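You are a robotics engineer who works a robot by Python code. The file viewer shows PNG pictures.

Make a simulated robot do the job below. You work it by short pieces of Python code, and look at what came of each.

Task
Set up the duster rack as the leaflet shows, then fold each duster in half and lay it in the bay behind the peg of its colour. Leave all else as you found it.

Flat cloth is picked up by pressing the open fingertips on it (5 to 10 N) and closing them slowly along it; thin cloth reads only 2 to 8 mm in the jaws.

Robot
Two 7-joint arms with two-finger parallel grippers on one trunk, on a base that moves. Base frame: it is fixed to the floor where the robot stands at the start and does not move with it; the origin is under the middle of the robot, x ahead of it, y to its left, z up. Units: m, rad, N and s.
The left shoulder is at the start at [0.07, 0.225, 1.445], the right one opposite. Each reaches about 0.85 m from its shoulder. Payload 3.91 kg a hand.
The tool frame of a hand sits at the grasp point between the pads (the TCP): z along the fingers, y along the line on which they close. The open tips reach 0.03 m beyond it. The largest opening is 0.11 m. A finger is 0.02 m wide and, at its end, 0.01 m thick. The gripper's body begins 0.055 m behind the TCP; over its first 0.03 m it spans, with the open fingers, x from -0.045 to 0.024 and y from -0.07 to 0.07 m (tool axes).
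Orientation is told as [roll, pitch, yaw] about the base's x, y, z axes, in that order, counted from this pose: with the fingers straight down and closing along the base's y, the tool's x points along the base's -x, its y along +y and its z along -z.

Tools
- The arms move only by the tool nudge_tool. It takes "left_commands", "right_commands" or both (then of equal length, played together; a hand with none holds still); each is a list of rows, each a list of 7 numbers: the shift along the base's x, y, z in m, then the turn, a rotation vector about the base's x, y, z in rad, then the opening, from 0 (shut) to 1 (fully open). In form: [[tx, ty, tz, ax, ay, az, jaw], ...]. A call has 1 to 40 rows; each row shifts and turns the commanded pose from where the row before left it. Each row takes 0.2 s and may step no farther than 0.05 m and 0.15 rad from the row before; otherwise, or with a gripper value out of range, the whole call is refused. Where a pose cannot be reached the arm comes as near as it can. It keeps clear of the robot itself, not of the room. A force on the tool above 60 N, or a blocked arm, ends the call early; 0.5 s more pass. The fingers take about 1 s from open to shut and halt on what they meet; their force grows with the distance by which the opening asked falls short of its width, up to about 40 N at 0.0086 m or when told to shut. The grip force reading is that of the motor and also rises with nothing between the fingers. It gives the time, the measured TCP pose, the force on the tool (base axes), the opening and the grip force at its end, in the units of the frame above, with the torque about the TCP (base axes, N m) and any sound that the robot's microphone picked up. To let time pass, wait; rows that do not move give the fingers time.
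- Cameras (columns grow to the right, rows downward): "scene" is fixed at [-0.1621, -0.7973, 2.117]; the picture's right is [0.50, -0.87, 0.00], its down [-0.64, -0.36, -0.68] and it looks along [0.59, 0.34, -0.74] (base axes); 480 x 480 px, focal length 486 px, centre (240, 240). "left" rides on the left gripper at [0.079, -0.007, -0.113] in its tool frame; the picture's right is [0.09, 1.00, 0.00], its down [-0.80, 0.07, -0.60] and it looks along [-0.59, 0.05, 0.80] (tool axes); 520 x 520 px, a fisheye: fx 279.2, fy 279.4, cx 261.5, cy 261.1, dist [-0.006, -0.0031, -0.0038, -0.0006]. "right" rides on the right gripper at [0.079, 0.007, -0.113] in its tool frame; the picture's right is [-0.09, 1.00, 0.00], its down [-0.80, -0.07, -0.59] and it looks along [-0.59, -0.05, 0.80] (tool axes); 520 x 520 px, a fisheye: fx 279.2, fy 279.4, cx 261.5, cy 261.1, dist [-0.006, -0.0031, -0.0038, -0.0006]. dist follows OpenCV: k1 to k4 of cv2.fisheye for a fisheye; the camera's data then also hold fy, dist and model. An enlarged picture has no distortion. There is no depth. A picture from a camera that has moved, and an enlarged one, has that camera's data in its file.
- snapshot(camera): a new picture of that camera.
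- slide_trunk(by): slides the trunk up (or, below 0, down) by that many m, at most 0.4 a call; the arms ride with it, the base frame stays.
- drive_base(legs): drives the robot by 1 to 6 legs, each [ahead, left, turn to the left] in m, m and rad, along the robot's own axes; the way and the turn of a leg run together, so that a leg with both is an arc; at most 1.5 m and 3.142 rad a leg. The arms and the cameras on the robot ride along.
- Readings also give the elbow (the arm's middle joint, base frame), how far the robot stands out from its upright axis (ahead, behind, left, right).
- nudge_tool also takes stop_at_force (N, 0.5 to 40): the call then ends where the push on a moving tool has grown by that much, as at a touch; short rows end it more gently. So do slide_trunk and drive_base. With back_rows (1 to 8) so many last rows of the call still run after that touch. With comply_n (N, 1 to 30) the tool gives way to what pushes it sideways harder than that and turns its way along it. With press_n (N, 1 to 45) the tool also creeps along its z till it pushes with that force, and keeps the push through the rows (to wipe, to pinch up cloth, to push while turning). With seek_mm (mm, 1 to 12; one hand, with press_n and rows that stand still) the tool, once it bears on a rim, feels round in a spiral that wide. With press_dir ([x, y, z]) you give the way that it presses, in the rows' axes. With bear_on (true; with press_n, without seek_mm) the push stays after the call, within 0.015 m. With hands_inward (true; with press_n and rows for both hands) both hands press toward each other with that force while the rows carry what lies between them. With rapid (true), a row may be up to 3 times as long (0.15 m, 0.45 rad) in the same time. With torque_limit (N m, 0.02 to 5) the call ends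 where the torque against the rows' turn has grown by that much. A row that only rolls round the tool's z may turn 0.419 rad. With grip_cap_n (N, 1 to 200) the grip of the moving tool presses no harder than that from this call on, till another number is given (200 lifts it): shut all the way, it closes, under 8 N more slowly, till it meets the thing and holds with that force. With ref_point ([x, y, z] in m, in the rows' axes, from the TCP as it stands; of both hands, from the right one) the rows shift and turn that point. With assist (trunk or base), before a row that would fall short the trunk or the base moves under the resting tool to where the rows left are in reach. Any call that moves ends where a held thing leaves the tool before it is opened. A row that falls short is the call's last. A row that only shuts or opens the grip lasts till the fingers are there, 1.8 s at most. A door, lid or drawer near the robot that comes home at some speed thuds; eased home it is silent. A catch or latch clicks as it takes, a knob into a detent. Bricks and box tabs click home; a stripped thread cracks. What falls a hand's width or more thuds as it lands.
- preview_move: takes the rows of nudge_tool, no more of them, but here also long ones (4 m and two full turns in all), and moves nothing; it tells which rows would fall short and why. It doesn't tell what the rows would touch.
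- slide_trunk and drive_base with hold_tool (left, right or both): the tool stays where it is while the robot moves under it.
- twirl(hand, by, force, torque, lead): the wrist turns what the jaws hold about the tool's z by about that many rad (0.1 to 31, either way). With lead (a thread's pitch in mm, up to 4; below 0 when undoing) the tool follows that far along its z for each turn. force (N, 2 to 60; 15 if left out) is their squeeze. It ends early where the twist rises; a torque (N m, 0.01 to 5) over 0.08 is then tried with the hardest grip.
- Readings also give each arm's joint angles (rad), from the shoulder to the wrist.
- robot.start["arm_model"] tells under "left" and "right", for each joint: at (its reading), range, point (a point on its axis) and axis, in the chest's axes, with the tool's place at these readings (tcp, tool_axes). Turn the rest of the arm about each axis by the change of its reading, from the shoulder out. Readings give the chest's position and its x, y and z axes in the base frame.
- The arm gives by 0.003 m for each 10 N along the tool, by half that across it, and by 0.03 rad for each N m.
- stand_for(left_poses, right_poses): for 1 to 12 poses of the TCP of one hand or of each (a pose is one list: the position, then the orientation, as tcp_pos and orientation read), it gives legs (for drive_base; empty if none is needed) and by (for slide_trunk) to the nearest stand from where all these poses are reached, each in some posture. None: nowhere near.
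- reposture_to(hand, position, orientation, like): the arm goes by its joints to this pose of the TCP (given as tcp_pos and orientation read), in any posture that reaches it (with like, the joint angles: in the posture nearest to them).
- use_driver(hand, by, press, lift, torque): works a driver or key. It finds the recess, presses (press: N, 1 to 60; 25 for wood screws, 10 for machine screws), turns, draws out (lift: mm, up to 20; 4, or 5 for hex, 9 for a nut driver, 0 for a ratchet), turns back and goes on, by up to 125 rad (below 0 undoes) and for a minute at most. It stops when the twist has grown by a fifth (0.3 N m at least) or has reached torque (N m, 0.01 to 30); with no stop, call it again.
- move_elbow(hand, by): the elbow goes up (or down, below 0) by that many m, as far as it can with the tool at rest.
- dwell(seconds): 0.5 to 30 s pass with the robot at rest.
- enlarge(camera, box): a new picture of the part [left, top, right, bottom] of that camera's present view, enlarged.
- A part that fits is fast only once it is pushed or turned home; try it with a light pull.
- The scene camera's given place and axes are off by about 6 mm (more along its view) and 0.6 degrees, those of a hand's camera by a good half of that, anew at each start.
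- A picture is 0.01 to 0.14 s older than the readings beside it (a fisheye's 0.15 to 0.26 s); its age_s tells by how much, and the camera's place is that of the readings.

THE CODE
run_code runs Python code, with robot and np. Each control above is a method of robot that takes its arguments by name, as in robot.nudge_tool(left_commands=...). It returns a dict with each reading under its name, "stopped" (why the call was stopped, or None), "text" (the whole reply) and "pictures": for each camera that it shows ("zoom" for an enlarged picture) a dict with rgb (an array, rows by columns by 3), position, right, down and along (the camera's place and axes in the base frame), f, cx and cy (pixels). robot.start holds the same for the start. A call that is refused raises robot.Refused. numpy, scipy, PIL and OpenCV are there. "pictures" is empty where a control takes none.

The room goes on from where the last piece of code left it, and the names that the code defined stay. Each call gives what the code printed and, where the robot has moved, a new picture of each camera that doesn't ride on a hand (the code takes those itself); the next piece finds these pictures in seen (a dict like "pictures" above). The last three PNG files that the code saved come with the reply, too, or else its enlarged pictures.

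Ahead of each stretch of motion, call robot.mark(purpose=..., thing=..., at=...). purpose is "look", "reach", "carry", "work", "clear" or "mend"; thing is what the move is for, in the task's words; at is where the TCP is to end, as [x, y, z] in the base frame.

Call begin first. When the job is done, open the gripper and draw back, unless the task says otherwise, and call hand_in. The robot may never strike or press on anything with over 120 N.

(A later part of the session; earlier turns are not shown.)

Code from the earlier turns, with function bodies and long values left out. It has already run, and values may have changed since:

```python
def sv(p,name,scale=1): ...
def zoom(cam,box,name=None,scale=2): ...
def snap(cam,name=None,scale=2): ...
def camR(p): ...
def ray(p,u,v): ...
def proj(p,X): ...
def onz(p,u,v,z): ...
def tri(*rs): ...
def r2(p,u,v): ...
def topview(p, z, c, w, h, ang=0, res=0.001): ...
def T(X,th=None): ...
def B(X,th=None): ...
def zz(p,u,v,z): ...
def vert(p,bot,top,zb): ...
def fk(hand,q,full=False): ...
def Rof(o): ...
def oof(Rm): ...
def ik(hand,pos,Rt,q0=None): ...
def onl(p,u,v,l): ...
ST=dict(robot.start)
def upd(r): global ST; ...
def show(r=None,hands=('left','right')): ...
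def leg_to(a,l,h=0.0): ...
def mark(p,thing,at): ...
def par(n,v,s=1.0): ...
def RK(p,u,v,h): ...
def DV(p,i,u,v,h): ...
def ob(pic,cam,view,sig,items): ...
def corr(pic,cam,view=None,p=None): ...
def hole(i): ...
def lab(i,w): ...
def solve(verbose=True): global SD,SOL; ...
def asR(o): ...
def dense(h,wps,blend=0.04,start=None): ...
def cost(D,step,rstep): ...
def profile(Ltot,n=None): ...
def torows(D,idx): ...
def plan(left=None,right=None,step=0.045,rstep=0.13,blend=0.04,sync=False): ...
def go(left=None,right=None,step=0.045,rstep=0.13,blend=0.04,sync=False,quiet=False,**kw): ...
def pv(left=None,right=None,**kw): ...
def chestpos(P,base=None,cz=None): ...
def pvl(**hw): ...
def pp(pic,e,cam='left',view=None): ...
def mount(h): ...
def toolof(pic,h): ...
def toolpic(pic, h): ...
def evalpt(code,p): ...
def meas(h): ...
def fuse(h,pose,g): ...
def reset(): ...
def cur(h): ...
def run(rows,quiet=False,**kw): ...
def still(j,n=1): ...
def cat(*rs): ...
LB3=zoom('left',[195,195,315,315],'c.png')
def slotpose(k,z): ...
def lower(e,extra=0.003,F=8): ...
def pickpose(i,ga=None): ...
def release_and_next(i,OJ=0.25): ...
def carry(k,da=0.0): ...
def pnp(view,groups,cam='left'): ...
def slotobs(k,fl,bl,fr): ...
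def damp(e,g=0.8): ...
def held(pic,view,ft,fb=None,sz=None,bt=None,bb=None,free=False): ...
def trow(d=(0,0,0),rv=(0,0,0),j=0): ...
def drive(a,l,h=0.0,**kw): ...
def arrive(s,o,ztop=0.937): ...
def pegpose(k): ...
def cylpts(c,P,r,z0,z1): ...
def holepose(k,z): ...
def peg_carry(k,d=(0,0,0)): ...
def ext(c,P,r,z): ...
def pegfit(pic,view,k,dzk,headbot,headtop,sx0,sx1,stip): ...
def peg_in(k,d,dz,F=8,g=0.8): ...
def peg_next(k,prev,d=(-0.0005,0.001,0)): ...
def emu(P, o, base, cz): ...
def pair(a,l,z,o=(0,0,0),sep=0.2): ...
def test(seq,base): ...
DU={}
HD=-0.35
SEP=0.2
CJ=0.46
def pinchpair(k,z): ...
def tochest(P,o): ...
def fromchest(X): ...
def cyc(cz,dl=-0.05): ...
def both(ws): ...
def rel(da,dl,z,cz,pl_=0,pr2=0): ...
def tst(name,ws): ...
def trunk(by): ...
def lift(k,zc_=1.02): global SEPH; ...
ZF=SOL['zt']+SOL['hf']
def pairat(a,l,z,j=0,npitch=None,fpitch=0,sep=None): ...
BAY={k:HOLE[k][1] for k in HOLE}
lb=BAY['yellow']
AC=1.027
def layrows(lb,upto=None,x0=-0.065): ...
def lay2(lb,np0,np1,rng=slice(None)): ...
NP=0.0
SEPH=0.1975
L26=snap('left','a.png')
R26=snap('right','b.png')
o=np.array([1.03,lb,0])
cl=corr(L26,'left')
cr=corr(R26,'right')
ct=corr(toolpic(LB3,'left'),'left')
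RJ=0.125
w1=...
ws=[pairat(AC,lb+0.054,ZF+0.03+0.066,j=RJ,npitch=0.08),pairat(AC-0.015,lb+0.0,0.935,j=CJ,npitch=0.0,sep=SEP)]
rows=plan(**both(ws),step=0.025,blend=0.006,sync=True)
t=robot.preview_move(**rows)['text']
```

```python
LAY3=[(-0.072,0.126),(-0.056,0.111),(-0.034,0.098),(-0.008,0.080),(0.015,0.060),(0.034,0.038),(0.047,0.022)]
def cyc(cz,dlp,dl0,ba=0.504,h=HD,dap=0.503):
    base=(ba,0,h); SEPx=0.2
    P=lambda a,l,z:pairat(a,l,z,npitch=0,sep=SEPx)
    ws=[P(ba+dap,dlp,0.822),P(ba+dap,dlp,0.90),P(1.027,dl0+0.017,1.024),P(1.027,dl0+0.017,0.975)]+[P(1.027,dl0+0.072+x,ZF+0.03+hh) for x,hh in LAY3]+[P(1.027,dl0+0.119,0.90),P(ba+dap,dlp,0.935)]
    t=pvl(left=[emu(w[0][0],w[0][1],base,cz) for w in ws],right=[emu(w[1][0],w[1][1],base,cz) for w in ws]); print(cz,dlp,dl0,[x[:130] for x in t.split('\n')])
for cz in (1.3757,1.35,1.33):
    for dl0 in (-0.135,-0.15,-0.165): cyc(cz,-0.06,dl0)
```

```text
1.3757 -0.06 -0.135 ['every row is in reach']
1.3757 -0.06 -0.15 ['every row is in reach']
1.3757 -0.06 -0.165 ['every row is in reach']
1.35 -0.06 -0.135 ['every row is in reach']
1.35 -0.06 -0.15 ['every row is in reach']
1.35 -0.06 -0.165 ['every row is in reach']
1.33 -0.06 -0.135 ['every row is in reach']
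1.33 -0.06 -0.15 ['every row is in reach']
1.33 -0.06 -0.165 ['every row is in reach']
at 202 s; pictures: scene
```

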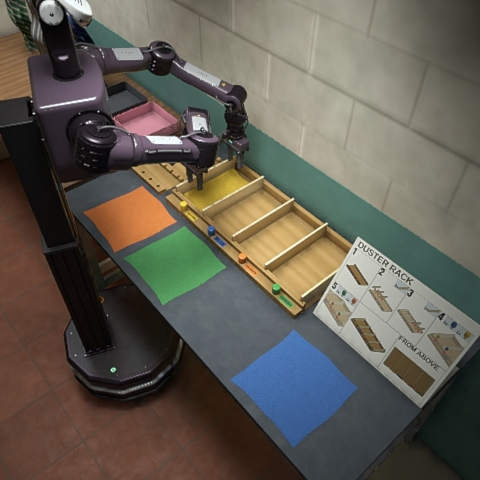

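```python
print(DU,BAY,AC,ZF,CJ,RJ,SEP,SEPH,NP,HD)
p=snap('scene','a.png')
```

```text
{'orange': (np.float64(0.6801709242127887), np.float64(0.47613561681890637), np.float64(-0.061992413395605926)), 'green': (np.float64(0.6801240121806458), np.float64(0.17562514769937956), np.float64(-0.04537582011318749)), 'yellow': (np.float64(0.680144155057632), np.float64(-0.12523251990105846), np.float64(-0.0264126887115348)), 'blue': (np.float64(0.6809910172443687), np.float64(-0.4252562285866069), np.float64(-0.00307101617821537))} {'yellow': np.float64(0.3529185413540534), 'blue': np.float64(0.1808654713326486), 'orange': np.float64(0.00881240131124375), 'green': np.float64(-0.16324066871016113)} 1.027 0.8009423416349255 0.46 0.125 0.2 0.1975 0.0 -0.35
at 202 s; pictures: a.png
```

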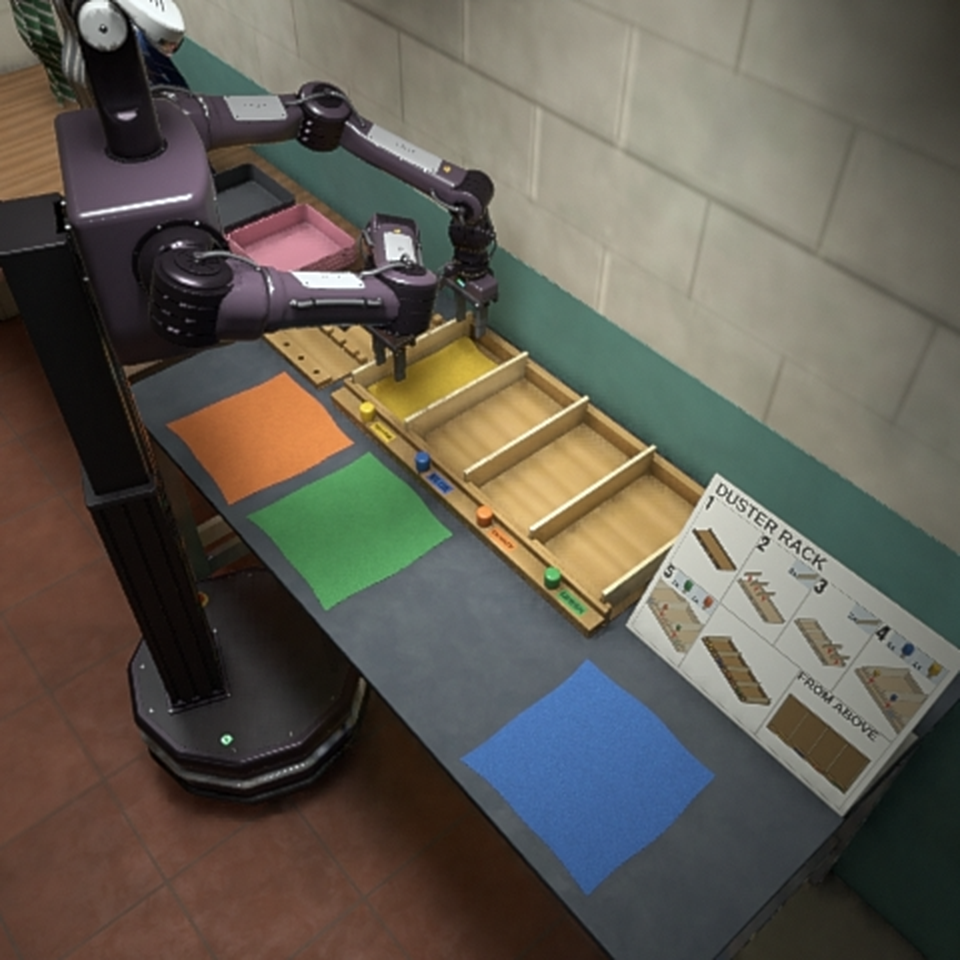

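```python
print(ST.keys())
print(meas('left'),meas('right'))
z=zoom('scene',[60,150,240,330],'b.png',2)
```

```text
dict_keys(['stopped', 'text', 'time_s', 'left_tcp_pos', 'left_orientation', 'left_ft_force', 'left_torque', 'left_finger_gap', 'left_grasp_force', 'left_joint angles', 'left_elbow', 'right_tcp_pos', 'right_orientation', 'right_ft_force', 'right_torque', 'right_finger_gap', 'right_grasp_force', 'right_joint angles', 'right_elbow', 'trunk travel left (down, up)', 'robot x, y, heading', 'stands out', 'chest position', 'chest axes', 'pictures', 'arm_model', "left joints allow a turn about the tool's z of", "right joints allow a turn about the tool's z of", 'stopped in row 10 (left hand)', 'left_mean force', 'right_mean force', 'stopped in row 4 (left hand)', 'stopped in row 12 (left hand)', 'stopped in row 7 (left hand)', 'stopped in row 11 (left hand)', 'stopped in row 9 (left hand)', 'stopped in row 3 (left hand)', 'left hand out of reach, approached as far as the arm can', 'right hand out of reach, approached as far as the arm can'])
(array([1.1112, 0.3547, 0.9365]), array([[-1.    , -0.0001, -0.002 ],
       [-0.0001,  1.    ,  0.002 ],
       [ 0.002 ,  0.002 , -1.    ]])) (array([0.9113, 0.3521, 0.9341]), array([[-1.    ,  0.0009, -0.001 ],
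       [ 0.0009,  1.    , -0.002 ],
       [ 0.001 , -0.002 , -1.    ]]))
at 202 s; pictures: b.png
```

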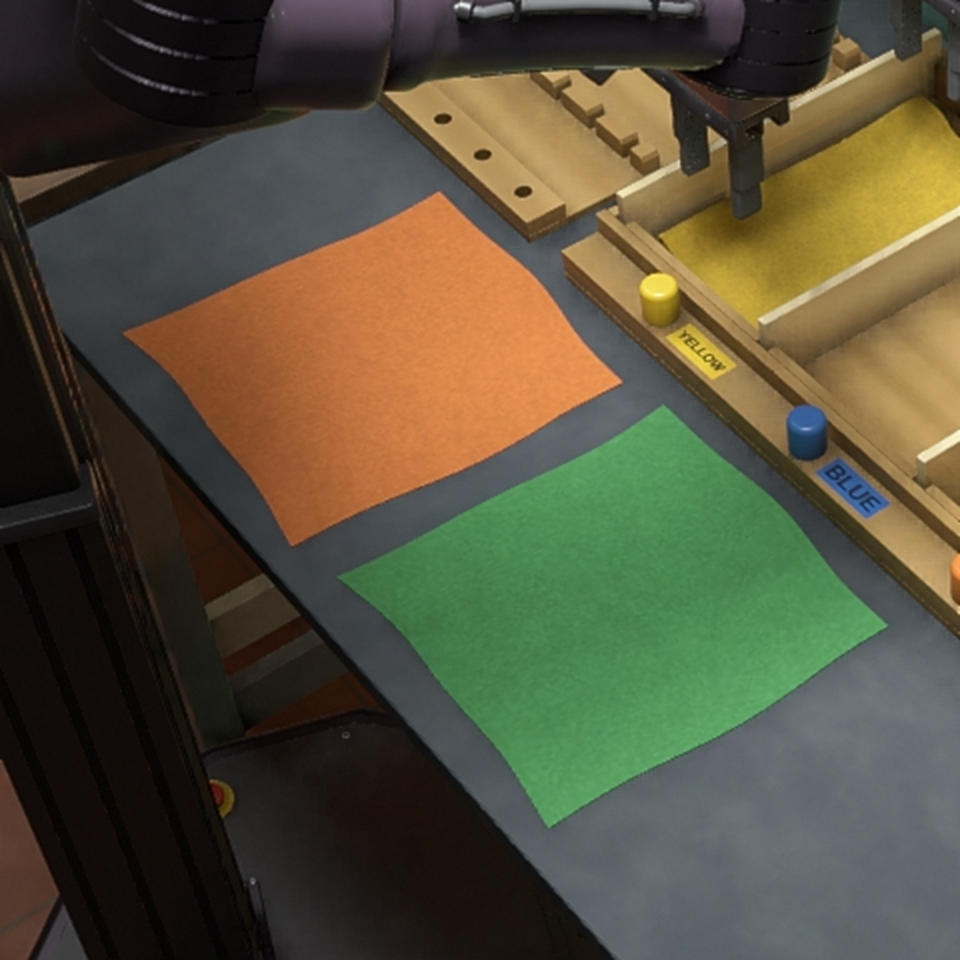

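```python
k='orange'
DU0=dict(DU)
def pinchpair(k,z,off=-0.002):
    a,l,yw=DU[k]; d=np.array([np.cos(yw),np.sin(yw),0])*SEP/2; c=np.array([a,l,z])+off*np.array([-np.sin(yw),np.cos(yw),0]); o=[0,0,yw]
    return (c+d,o),(c-d,o)
pl,pr=pinchpair(k,0.829)
mark('reach','orange duster',pl[0])
r=drive(DU[k][0]-0.503,0.53,HD)
pL=snap('left','a.png'); pR=snap('right','b.png')
pv(left=[(pl[0],pl[1],CJ)],right=[(pr[0],pr[1],CJ)],sync=True)
```

```text
t 204.7 stopped: None
left T [0.7733 0.4867 0.9348] rpy [0.002  0.002  0.0141] F [ 0.6 -0.8  0.4] M [ 0.   -0.01  0.  ] gap 0.0505 0.2 q [ 1.39  0.3  -1.91  0.94 -1.15  0.08  2.61]
right T [0.5752 0.4795 0.9346] rpy [-0.002   0.      0.0101] F [0.2 0.3 0.1] M [ 0.02 -0.    0.02] gap 0.05 0.1 q [ 1.25 -0.07 -1.77  1.28 -1.3  -0.26  2.57]
base [0.1702 0.5295] -0.3479 chest z 1.3771
5 rows: every row is in reach
at 205 s; pictures: scene, a.png, b.png
```

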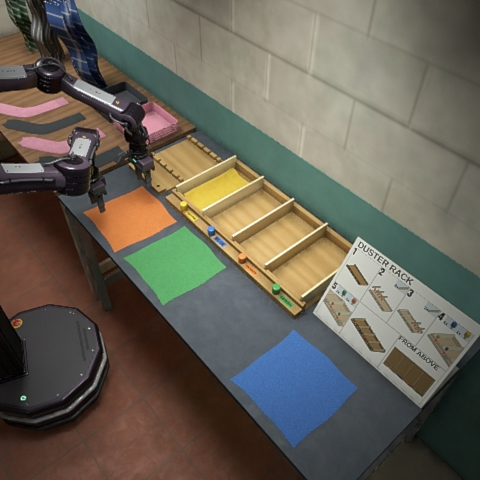

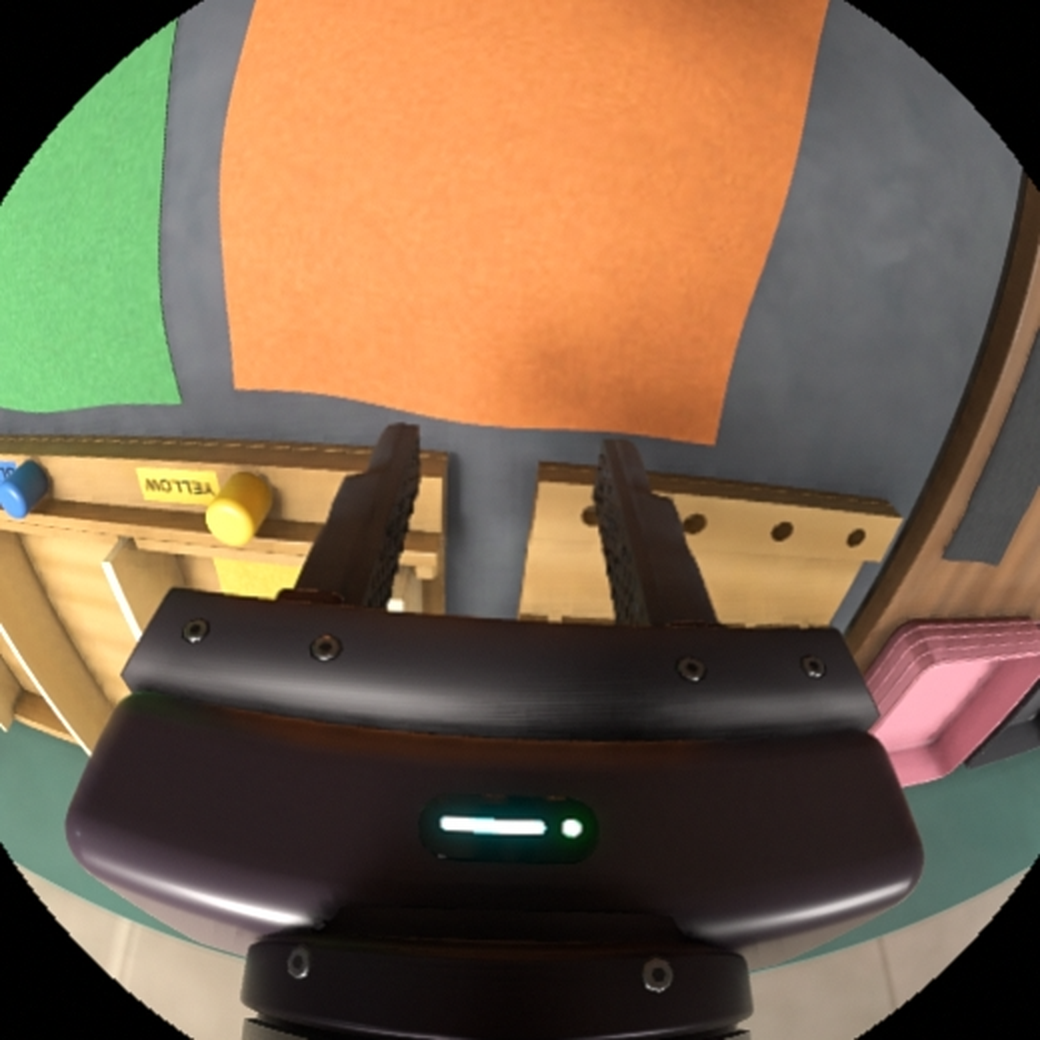

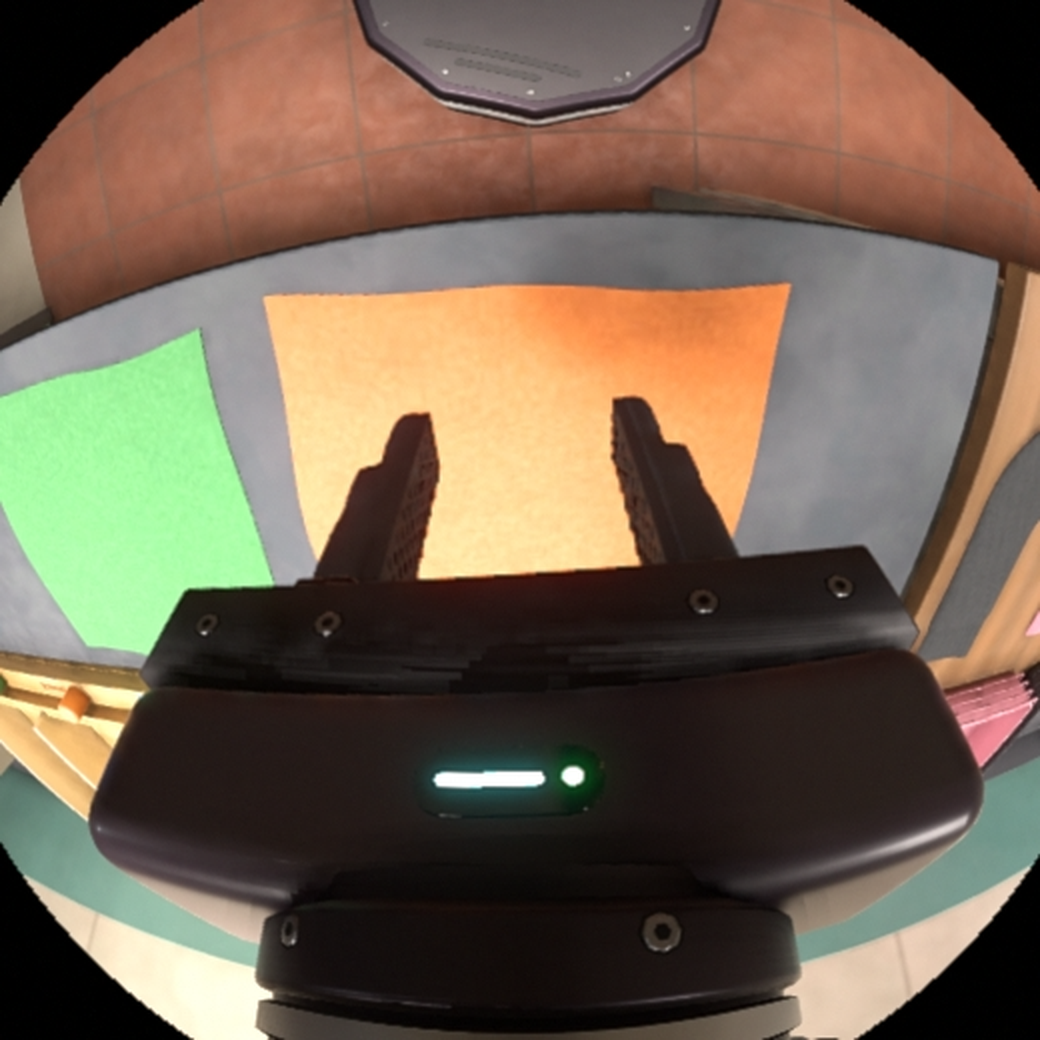

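```python
cL=corr(pL,'left'); cR=corr(pR,'right')
zt=0.7935
def o2(c,u,v): 
    return onz(c,u/2,v/2,zt)
try:
    c=[o2(cL,234,388),o2(cL,716,444),o2(cR,263,296),o2(cR,790,283)]
    print(np.array(c))
except Exception as e: print(e)
print(pl,pr)
```

```text
[[0.8701 0.0424 0.7935]
 [0.9704 0.2838 0.7935]
 [0.6301 0.1488 0.7935]
 [0.7293 0.3859 0.7935]]
(array([0.7799, 0.4679, 0.829 ]), [0, 0, np.float64(-0.061992413395605926)]) (array([0.5802, 0.4803, 0.829 ]), [0, 0, np.float64(-0.061992413395605926)])
at 205 s; pictures: none, as the robot has not moved
```

```python
C=np.array([T(x) for x in c]); print(C)
print('far mid',C[:2].mean(0),'near mid',C[2:].mean(0),'centre',C.mean(0))
d=C[:2].mean(0)-C[2:].mean(0); print('yaw',np.arctan2(d[1],d[0]),np.linalg.norm(d))
print([np.linalg.norm(C[0]-C[1]),np.linalg.norm(C[2]-C[3])])
```

```text
[[0.8031 0.3374 0.7935]
 [0.8148 0.5985 0.7935]
 [0.5412 0.3553 0.7935]
 [0.5533 0.6121 0.7935]]
far mid [0.809  0.468  0.7935] near mid [0.5473 0.4837 0.7935] centre [0.6781 0.4758 0.7935]
yaw -0.06005399569565733 0.26215175097783355
[np.float64(0.2613993089454509), np.float64(0.2571169542232736)]
at 205 s; pictures: none, as the robot has not moved
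```

```python
DU['orange']=(0.679,0.476,-0.061)
pl,pr=pinchpair(k,0.827)
mark('reach','orange duster',pl[0])
go(left=[(pl[0],pl[1],CJ)],right=[(pr[0],pr[1],CJ)],sync=True,step=0.035)
rows=still(CJ,5)+[[0,0,0,0,0,0,float(j)] for j in np.linspace(CJ,0,11)[1:]]+still(0,3)
r=run({'left_commands':still(CJ,5),'right_commands':still(CJ,5)},press_n=7)
```

```text
left meas-cmd mm [ 5.3 -0.6 -0.8] mrad [-3. -1.  1.]
right meas-cmd mm [-0.4  1.2 -1. ] mrad [-4.  2. -1.]
t 206.2 stopped: None
left T [0.7839 0.4673 0.8262] rpy [-0.003  -0.001  -0.0599] F [-0.   0.1 -0.2] M [-0.02  0.02  0.01] gap 0.0505 0.1 q [ 1.12 -0.12 -2.49  0.23 -0.79  0.61  2.68]
right T [0.5787 0.4813 0.826 ] rpy [-0.004   0.002  -0.0619] F [-0.1  0.1 -0.2] M [ 0.05 -0.01 -0.03] gap 0.05 0.0 q [ 1.05 -0.18 -1.89  0.91 -1.08 -0.28  2.4 ]
base [0.1702 0.5295] -0.3479 chest z 1.3771
  > left joints allow a turn about the tool's z of: [5.76, -0.349]
  > right joints allow a turn about the tool's z of: [1.571, -1.92]
left meas-cmd mm [-1.  -0.8 -3.1] mrad [ 0. -0.  0.]
right meas-cmd mm [-1.   1.4 -4.1] mrad [-3.  2. -1.]
t 207.0 stopped: None
left T [0.783  0.4665 0.8231] rpy [-0.003  -0.001  -0.0599] F [ 0.4  0.4 -1.3] M [0.03 0.01 0.01] gap 0.0505 0.1 q [ 1.11 -0.13 -2.53  0.22 -0.76  0.63  2.71]
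right T [0.578  0.4818 0.8226] rpy [-0.004   0.002  -0.0619] F [-0.8  1.2 -0.2] M [ 0.03  0.01 -0.01] gap 0.05 0.1 q [ 1.04 -0.19 -1.9   0.89 -1.08 -0.28  2.39]
base [0.1702 0.5295] -0.3479 chest z 1.3752
  > left hand out of reach, approached as far as the arm can: row 2 (row 2: joint 3 at its end (1 is at the shoulder); short by 0.0 m and 0.0 rad)
  > left joints allow a turn about the tool's z of: [1.571, 0.0]
  > right joints allow a turn about the tool's z of: [1.571, -1.92]
at 207 s; pictures: scene
```

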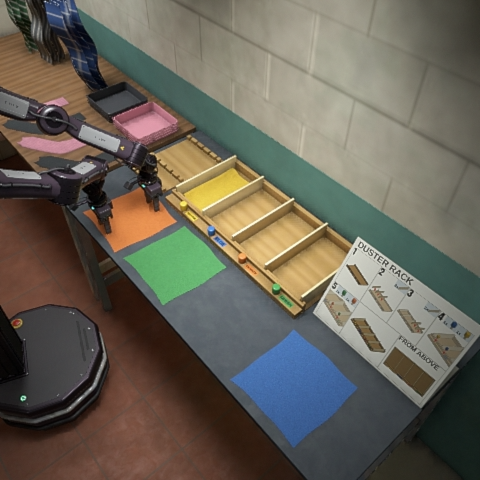

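```python
mark('reach','orange duster',meas('left')[0])
r=upd(robot.slide_trunk(by=-0.045,hold_tool='both')); reset(); show(r)
print(ST['left_elbow'],ST['right_elbow'])
print(pvl(left=[(meas('left')[0]-[0,0,0.008],meas('left')[1])],right=[(meas('right')[0]-[0,0,0.008],meas('right')[1])]))
```

```text
t 210.8 stopped: None
left T [0.7826 0.4669 0.8235] rpy [-0.003  -0.001  -0.0599] F [-0.3 -0.9 -0.1] M [-0.02  0.   -0.02] gap 0.0505 0.1 q [ 1.29  0.05 -2.22  0.57 -0.93  0.35  2.59]
right T [0.578 0.482 0.823] rpy [-0.002   0.     -0.0619] F [0.  0.2 0.6] M [0.02 0.02 0.01] gap 0.05 0.0 q [ 1.11 -0.13 -1.84  1.05 -1.17 -0.3   2.48]
base [0.1702 0.5295] -0.3479 chest z 1.3336
[0.7559, 0.3893, 1.2376] [0.4891, 0.0986, 1.1991]
every row is in reach
at 211 s; pictures: scene
```

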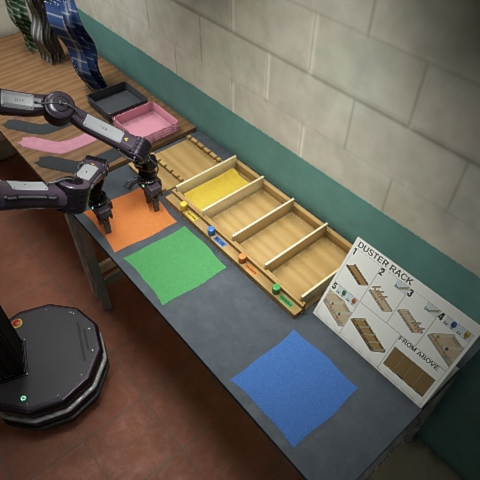

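```python
mark('reach','orange duster',meas('left')[0]-[0,0,0.002])
r=run({'left_commands':still(CJ,5),'right_commands':still(CJ,5)},press_n=7)
if 'out of reach' not in r['text'] and min(T(r['left_ft_force'])[2],T(r['right_ft_force'])[2])>4:
    cl=[[0,0,0,0,0,0,float(j)] for j in np.linspace(CJ,0,11)[1:]]+still(0,3)
    r=run({'left_commands':cl,'right_commands':cl},press_n=7)
pL=snap('left','a.png'); pR=snap('right','b.png')
```

```text
left meas-cmd mm [-1.5 -0.8 -2. ] mrad [ 1. -3.  1.]
right meas-cmd mm [ 1.2  0.3 -2.1] mrad [ 3. -3.  2.]
t 212.1 stopped: None
left T [0.7811 0.4662 0.8215] rpy [-0.002  -0.004  -0.0589] F [0.5 0.8 8. ] M [ 0.14 -0.01 -0.01] gap 0.0505 0.0 q [ 1.28  0.03 -2.23  0.54 -0.93  0.36  2.59]
right T [0.5792 0.4823 0.8209] rpy [ 0.001  -0.003  -0.0599] F [1.2 0.4 7.2] M [ 0.06  0.04 -0.03] gap 0.0502 0.5 q [ 1.11 -0.14 -1.84  1.04 -1.17 -0.3   2.47]
base [0.1702 0.5295] -0.3479 chest z 1.3337
  > left joints allow a turn about the tool's z of: [5.76, -0.873]
  > right joints allow a turn about the tool's z of: [1.222, -2.618]
left meas-cmd mm [2.1 0.3 1.5] mrad [ 5.  2. -5.]
right meas-cmd mm [-0.9  0.   0.7] mrad [-1.  5.  1.]
t 214.7 stopped: stopped in row 9 (left hand): the held thing left the tool; the commanded pose is now the measured one
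left T [0.7832 0.4665 0.823 ] rpy [ 0.003  -0.002  -0.0639] F [-1.   1.3  1.2] M [0.03 0.02 0.01] gap 0.0042 1.8 q [ 1.27  0.02 -2.24  0.52 -0.94  0.37  2.58]
right T [0.5783 0.4823 0.8216] rpy [ 0.      0.002  -0.0589] F [-1.3  0.5  2.9] M [-0.01  0.04 -0.01] gap 0.0039 7.7 q [ 1.11 -0.13 -1.83  1.05 -1.17 -0.3   2.47]
base [0.1702 0.5295] -0.3479 chest z 1.3336
  > left joints allow a turn about the tool's z of: [5.76, -0.873]
  > right joints allow a turn about the tool's z of: [1.222, -2.618]
  > stopped in row 9 (left hand): the held thing left the tool; the commanded pose is now the measured one
at 215 s; pictures: scene, a.png, b.png
```

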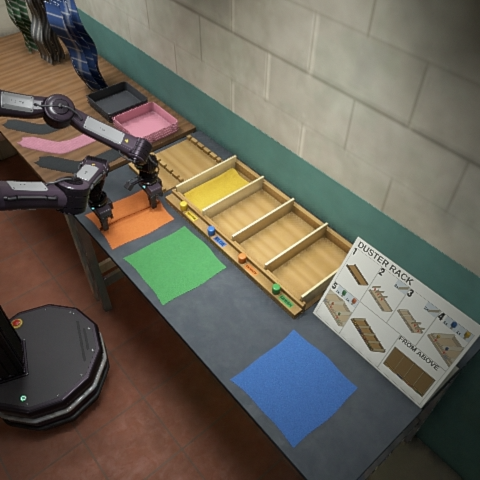

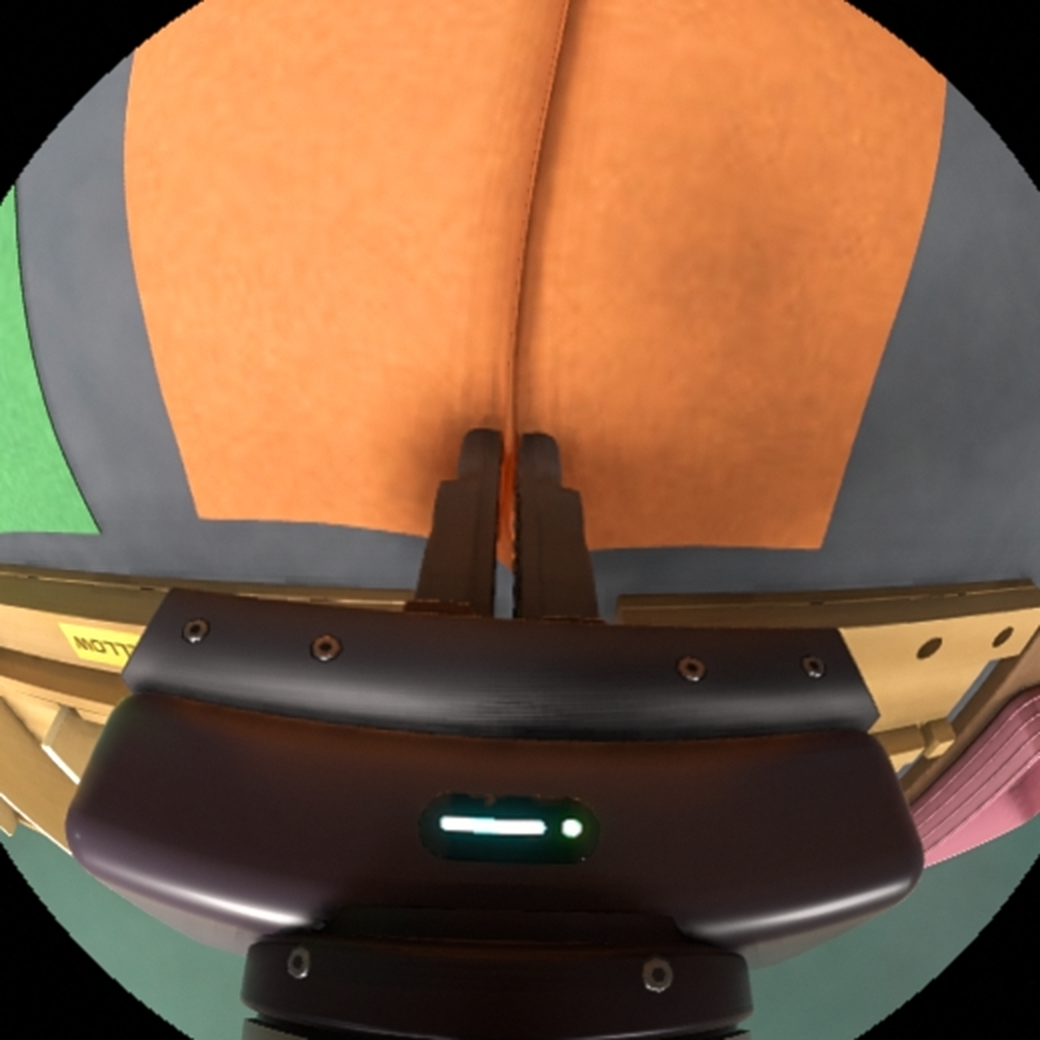

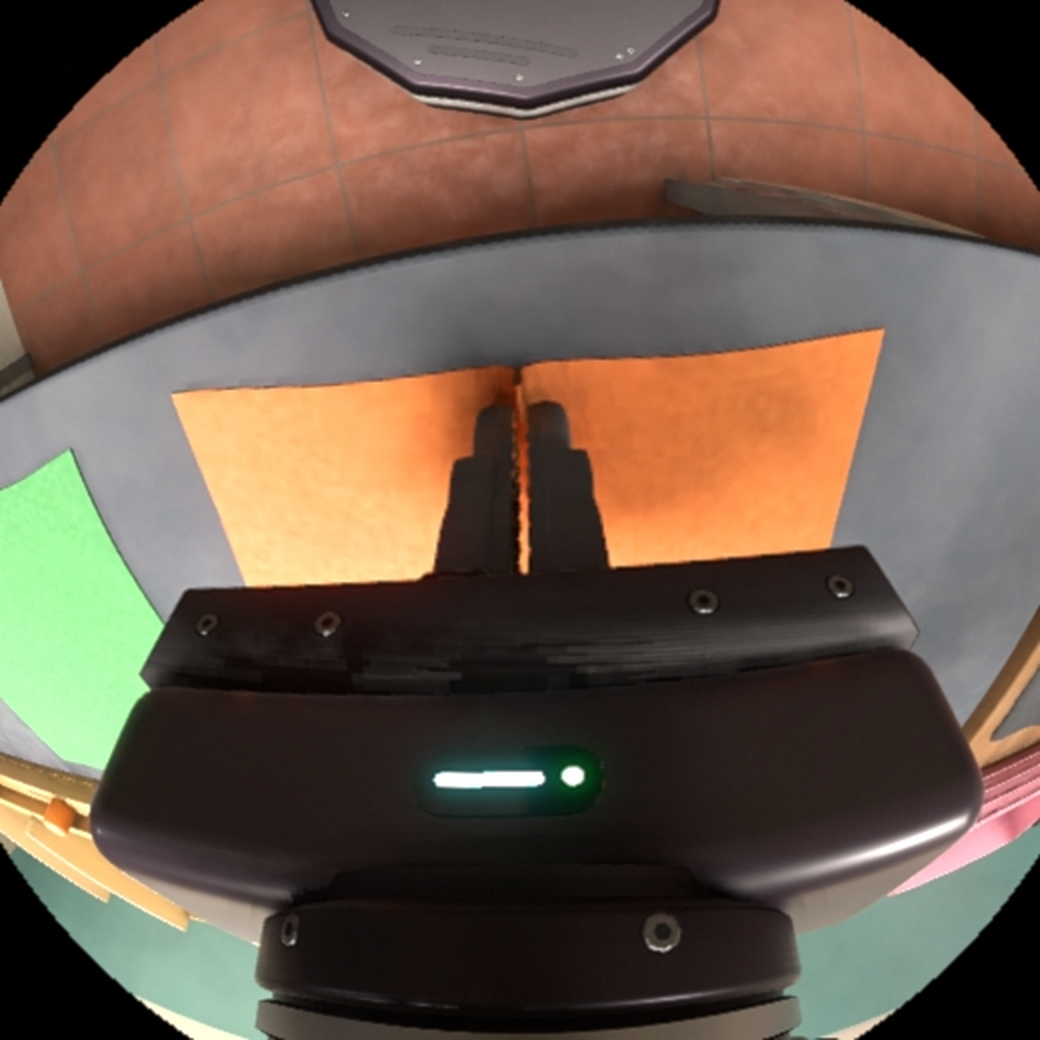

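```python
r=run({'left_commands':still(0,3),'right_commands':still(0,3)})
sepm=np.linalg.norm(meas('left')[0]-meas('right')[0]); print('sep',sepm)
SEPH=float(sepm)-0.002
b=T([*ST['robot x, y, heading'][:2],0]); print(b)
def liftplan(dl=-0.125):
    b=T([*ST['robot x, y, heading'][:2],0])
    L,Rr=cur('left'),cur('right')
    up=((L[0]+[0,0,0.08],L[1],0),(Rr[0]+[0,0,0.08],Rr[1],0))
    return plan(**both([up,pairat(b[0]+0.523,b[1]+dl,1.024)]),step=0.02,sync=True,blend=0.05)
rows=liftplan(); print(len(rows['left_commands']),robot.preview_move(**rows)['text'])
```

```text
left meas-cmd mm [ 0.4 -0.2  0. ] mrad [ 0.  3. -2.]
right meas-cmd mm [0.  0.2 0.1] mrad [-1.  0.  0.]
t 216.0 stopped: None
left T [0.7836 0.4663 0.823 ] rpy [ 0.003   0.001  -0.0659] F [-1.   1.6  1.7] M [0.01 0.05 0.03] gap 0.0019 40.3 q [ 1.27  0.02 -2.24  0.51 -0.94  0.38  2.57]
right T [0.5784 0.4825 0.8217] rpy [-0.001   0.002  -0.0589] F [-0.  -0.8  1.3] M [-0.04 -0.01  0.  ] gap 0.0025 40.0 q [ 1.11 -0.13 -1.83  1.04 -1.17 -0.3   2.47]
base [0.1702 0.5295] -0.3479 chest z 1.3338
  > left joints allow a turn about the tool's z of: [5.76, -0.873]
  > right joints allow a turn about the tool's z of: [1.222, -2.618]
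sep 0.20585465746492101
[0.1702 0.5295 0.    ]
13 every row is in reach
at 216 s; pictures: scene
```

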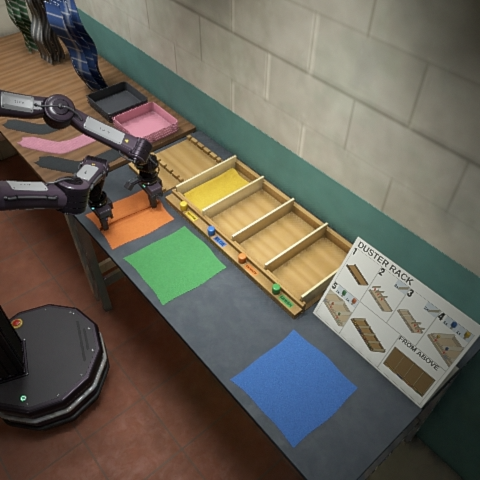

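```python
SEPH=0.203
rows=liftplan(-0.13); t=robot.preview_move(**rows)['text']; assert 'every row' in t,t
mark('work','orange duster',pairat(b[0]+0.523,b[1]-0.13,1.024)[0][0])
r=run(rows)
pL=snap('left','a.png'); pR=snap('right','b.png')
z=zoom('scene',[60,130,220,290],'c.png',2)
```

```text
left meas-cmd mm [-0.1  0.7 -1.7] mrad [-3. -1. -4.]
right meas-cmd mm [-2.  -0.8  2.3] mrad [2. 0. 1.]
t 219.8 stopped: None
left T [0.7945 0.4002 1.0223] rpy [-0.003  -0.001  -0.0039] F [-0.1 -0.3 -0.1] M [-0.04 -0.01 -0.01] gap 0.0019 39.9 q [ 1.62  0.02 -1.97  0.68 -1.34  0.34  2.6 ]
right T [0.5897 0.3987 1.0263] rpy [0.002  0.     0.0011] F [ 0.6  0.6 -0.1] M [-0.01  0.02 -0.08] gap 0.0025 40.1 q [ 1.74  0.15 -1.9   1.62 -1.26  0.14  2.7 ]
base [0.1702 0.5295] -0.3479 chest z 1.3325
  > left joints allow a turn about the tool's z of: [6.109, -0.524]
  > right joints allow a turn about the tool's z of: [0.349, -6.109]
at 220 s; pictures: scene, a.png, b.png, c.png
```

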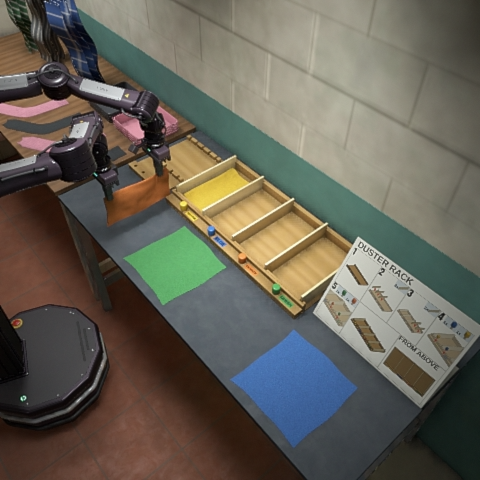

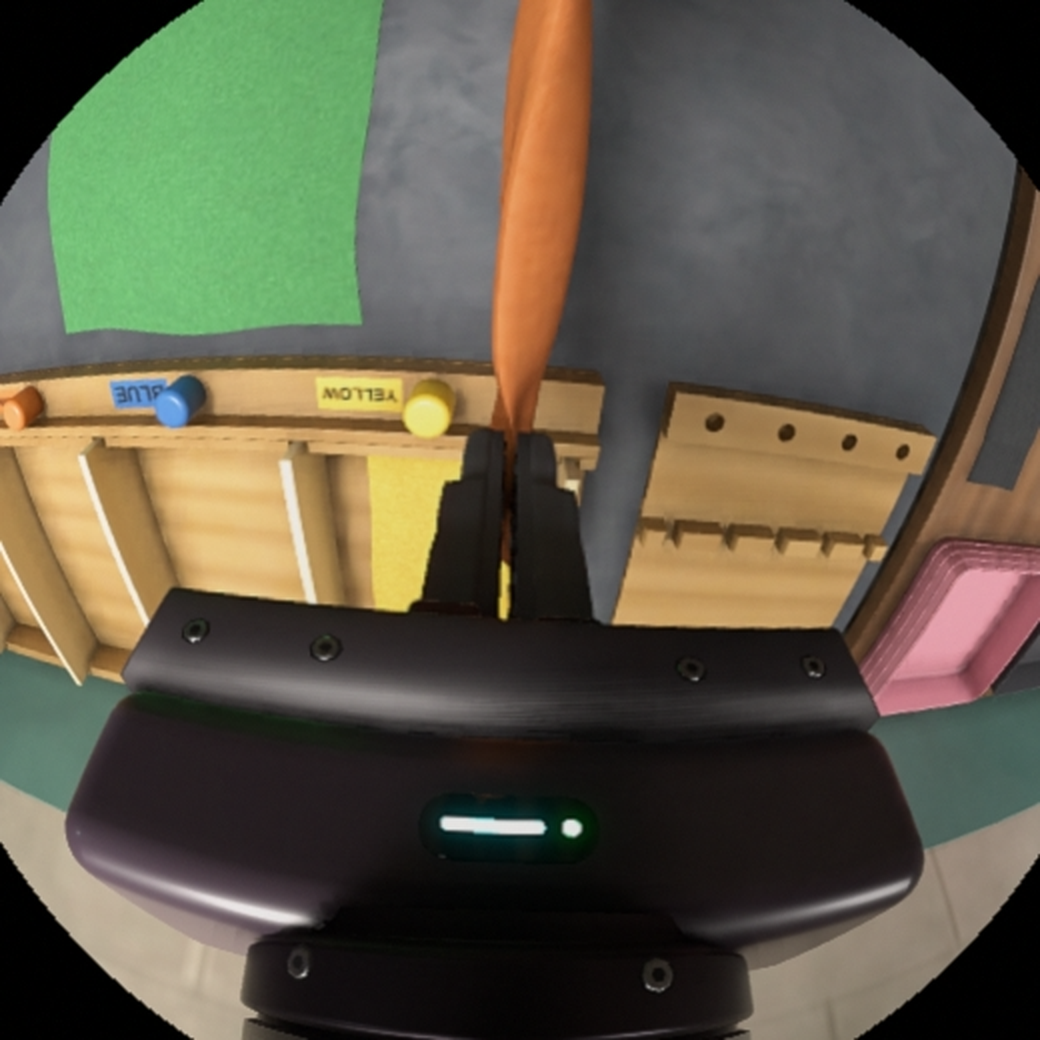

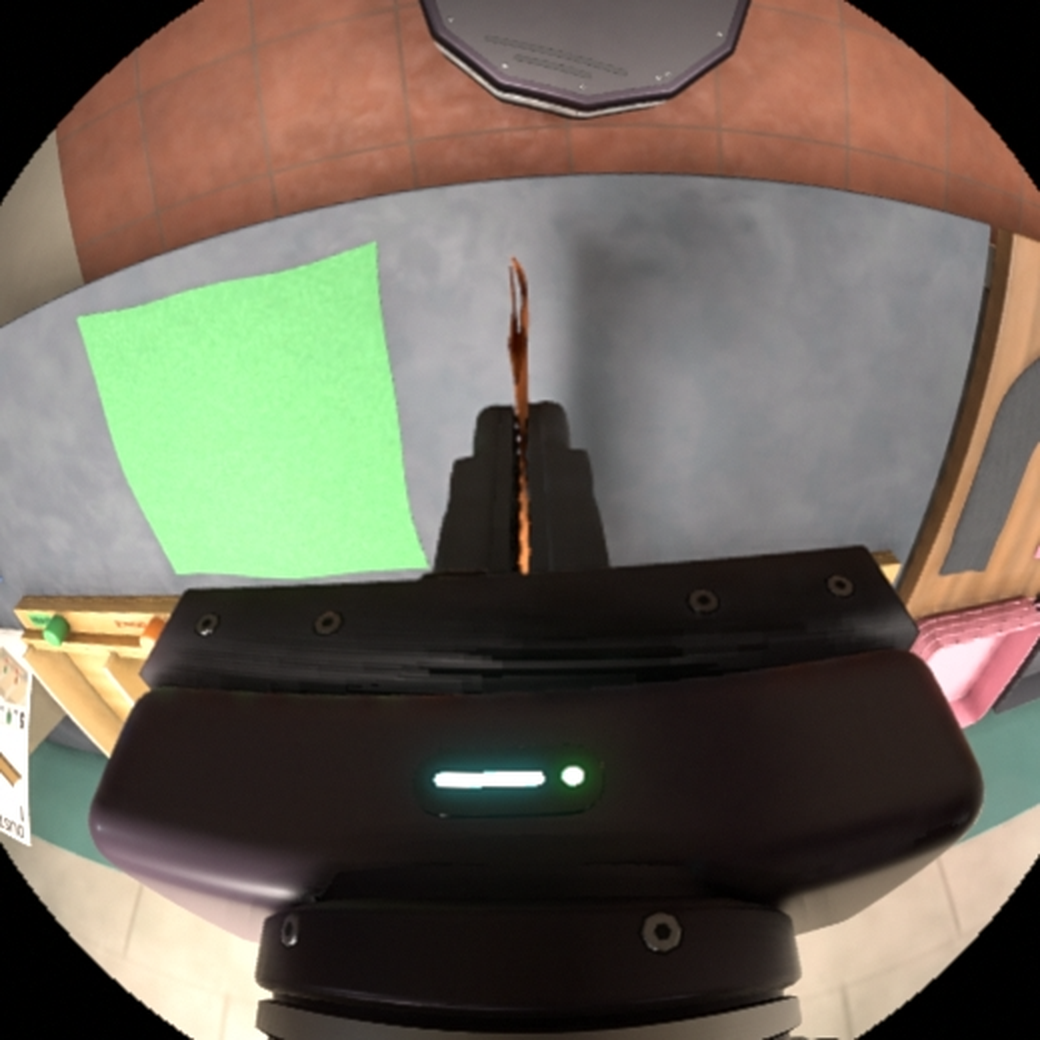

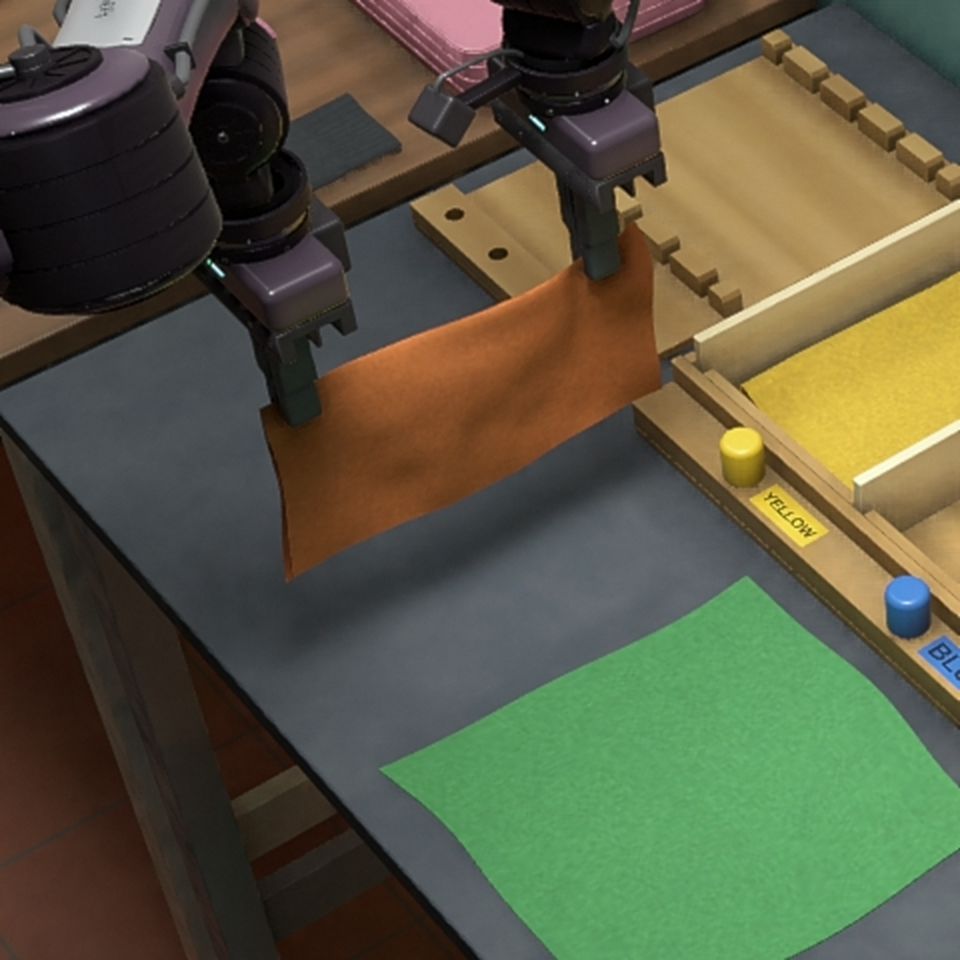

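```python
zc=corr(z,'scene')
for (u,v) in [(288,581),(662,388),(295,424),(602,279)]:
    print(onl(zc,u/2,v/2,0.3995))
print(T(ST['left_elbow']),T(ST['right_elbow']))
lb=BAY[k]
base=(0.504,lb+0.075,HD); cz=ST['chest position'][2]
print(LAY3)
ws=[pairat(AC,lb-0.055,1.024),pairat(AC,lb-0.055,0.975)]+[pairat(AC,lb+x,ZF+0.03+hh) for x,hh in LAY3]+[pairat(AC,lb+0.047,0.90)]
print(pvl(left=[emu(w[0][0],w[0][1],base,cz) for w in ws],right=[emu(w[1][0],w[1][1],base,cz) for w in ws]))
```

```text
[0.5575 0.3995 0.8789]
[0.8251 0.3995 0.8772]
[0.5855 0.3995 0.9881]
[0.7938 0.3995 0.9831]
[0.5859 0.6095 1.3383] [0.4301 0.1761 1.3758]
[(-0.072, 0.126), (-0.056, 0.111), (-0.034, 0.098), (-0.008, 0.08), (0.015, 0.06), (0.034, 0.038), (0.047, 0.022)]
every row is in reach
at 220 s; pictures: scene
```

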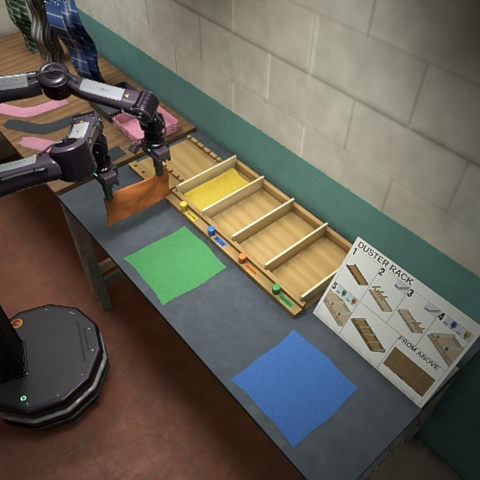

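```python
mark('carry','orange duster',pairat(AC,lb-0.055,1.024)[0][0])
r=drive(0.503,lb+0.075,HD)
pL=snap('left','a.png'); pR=snap('right','b.png')
z=zoom('scene',[170,150,340,320],'c.png',2)
```

```text
t 225.0 stopped: None
left T [ 1.1212 -0.0444  1.0211] rpy [-0.003  -0.001  -0.0019] F [ 0.1  0.1 -0.3] M [-0.02 -0.04 -0.03] gap 0.0019 40.4 q [ 1.62  0.02 -1.97  0.68 -1.34  0.33  2.6 ]
right T [ 0.9173 -0.0454  1.0252] rpy [0.002  0.     0.0031] F [ 0.1 -0.6 -0.4] M [ 0.04  0.   -0.06] gap 0.0025 39.9 q [ 1.73  0.15 -1.9   1.62 -1.26  0.14  2.7 ]
base [0.4927 0.086 ] -0.3369 chest z 1.3326
at 226 s; pictures: scene, a.png, b.png, c.png
```

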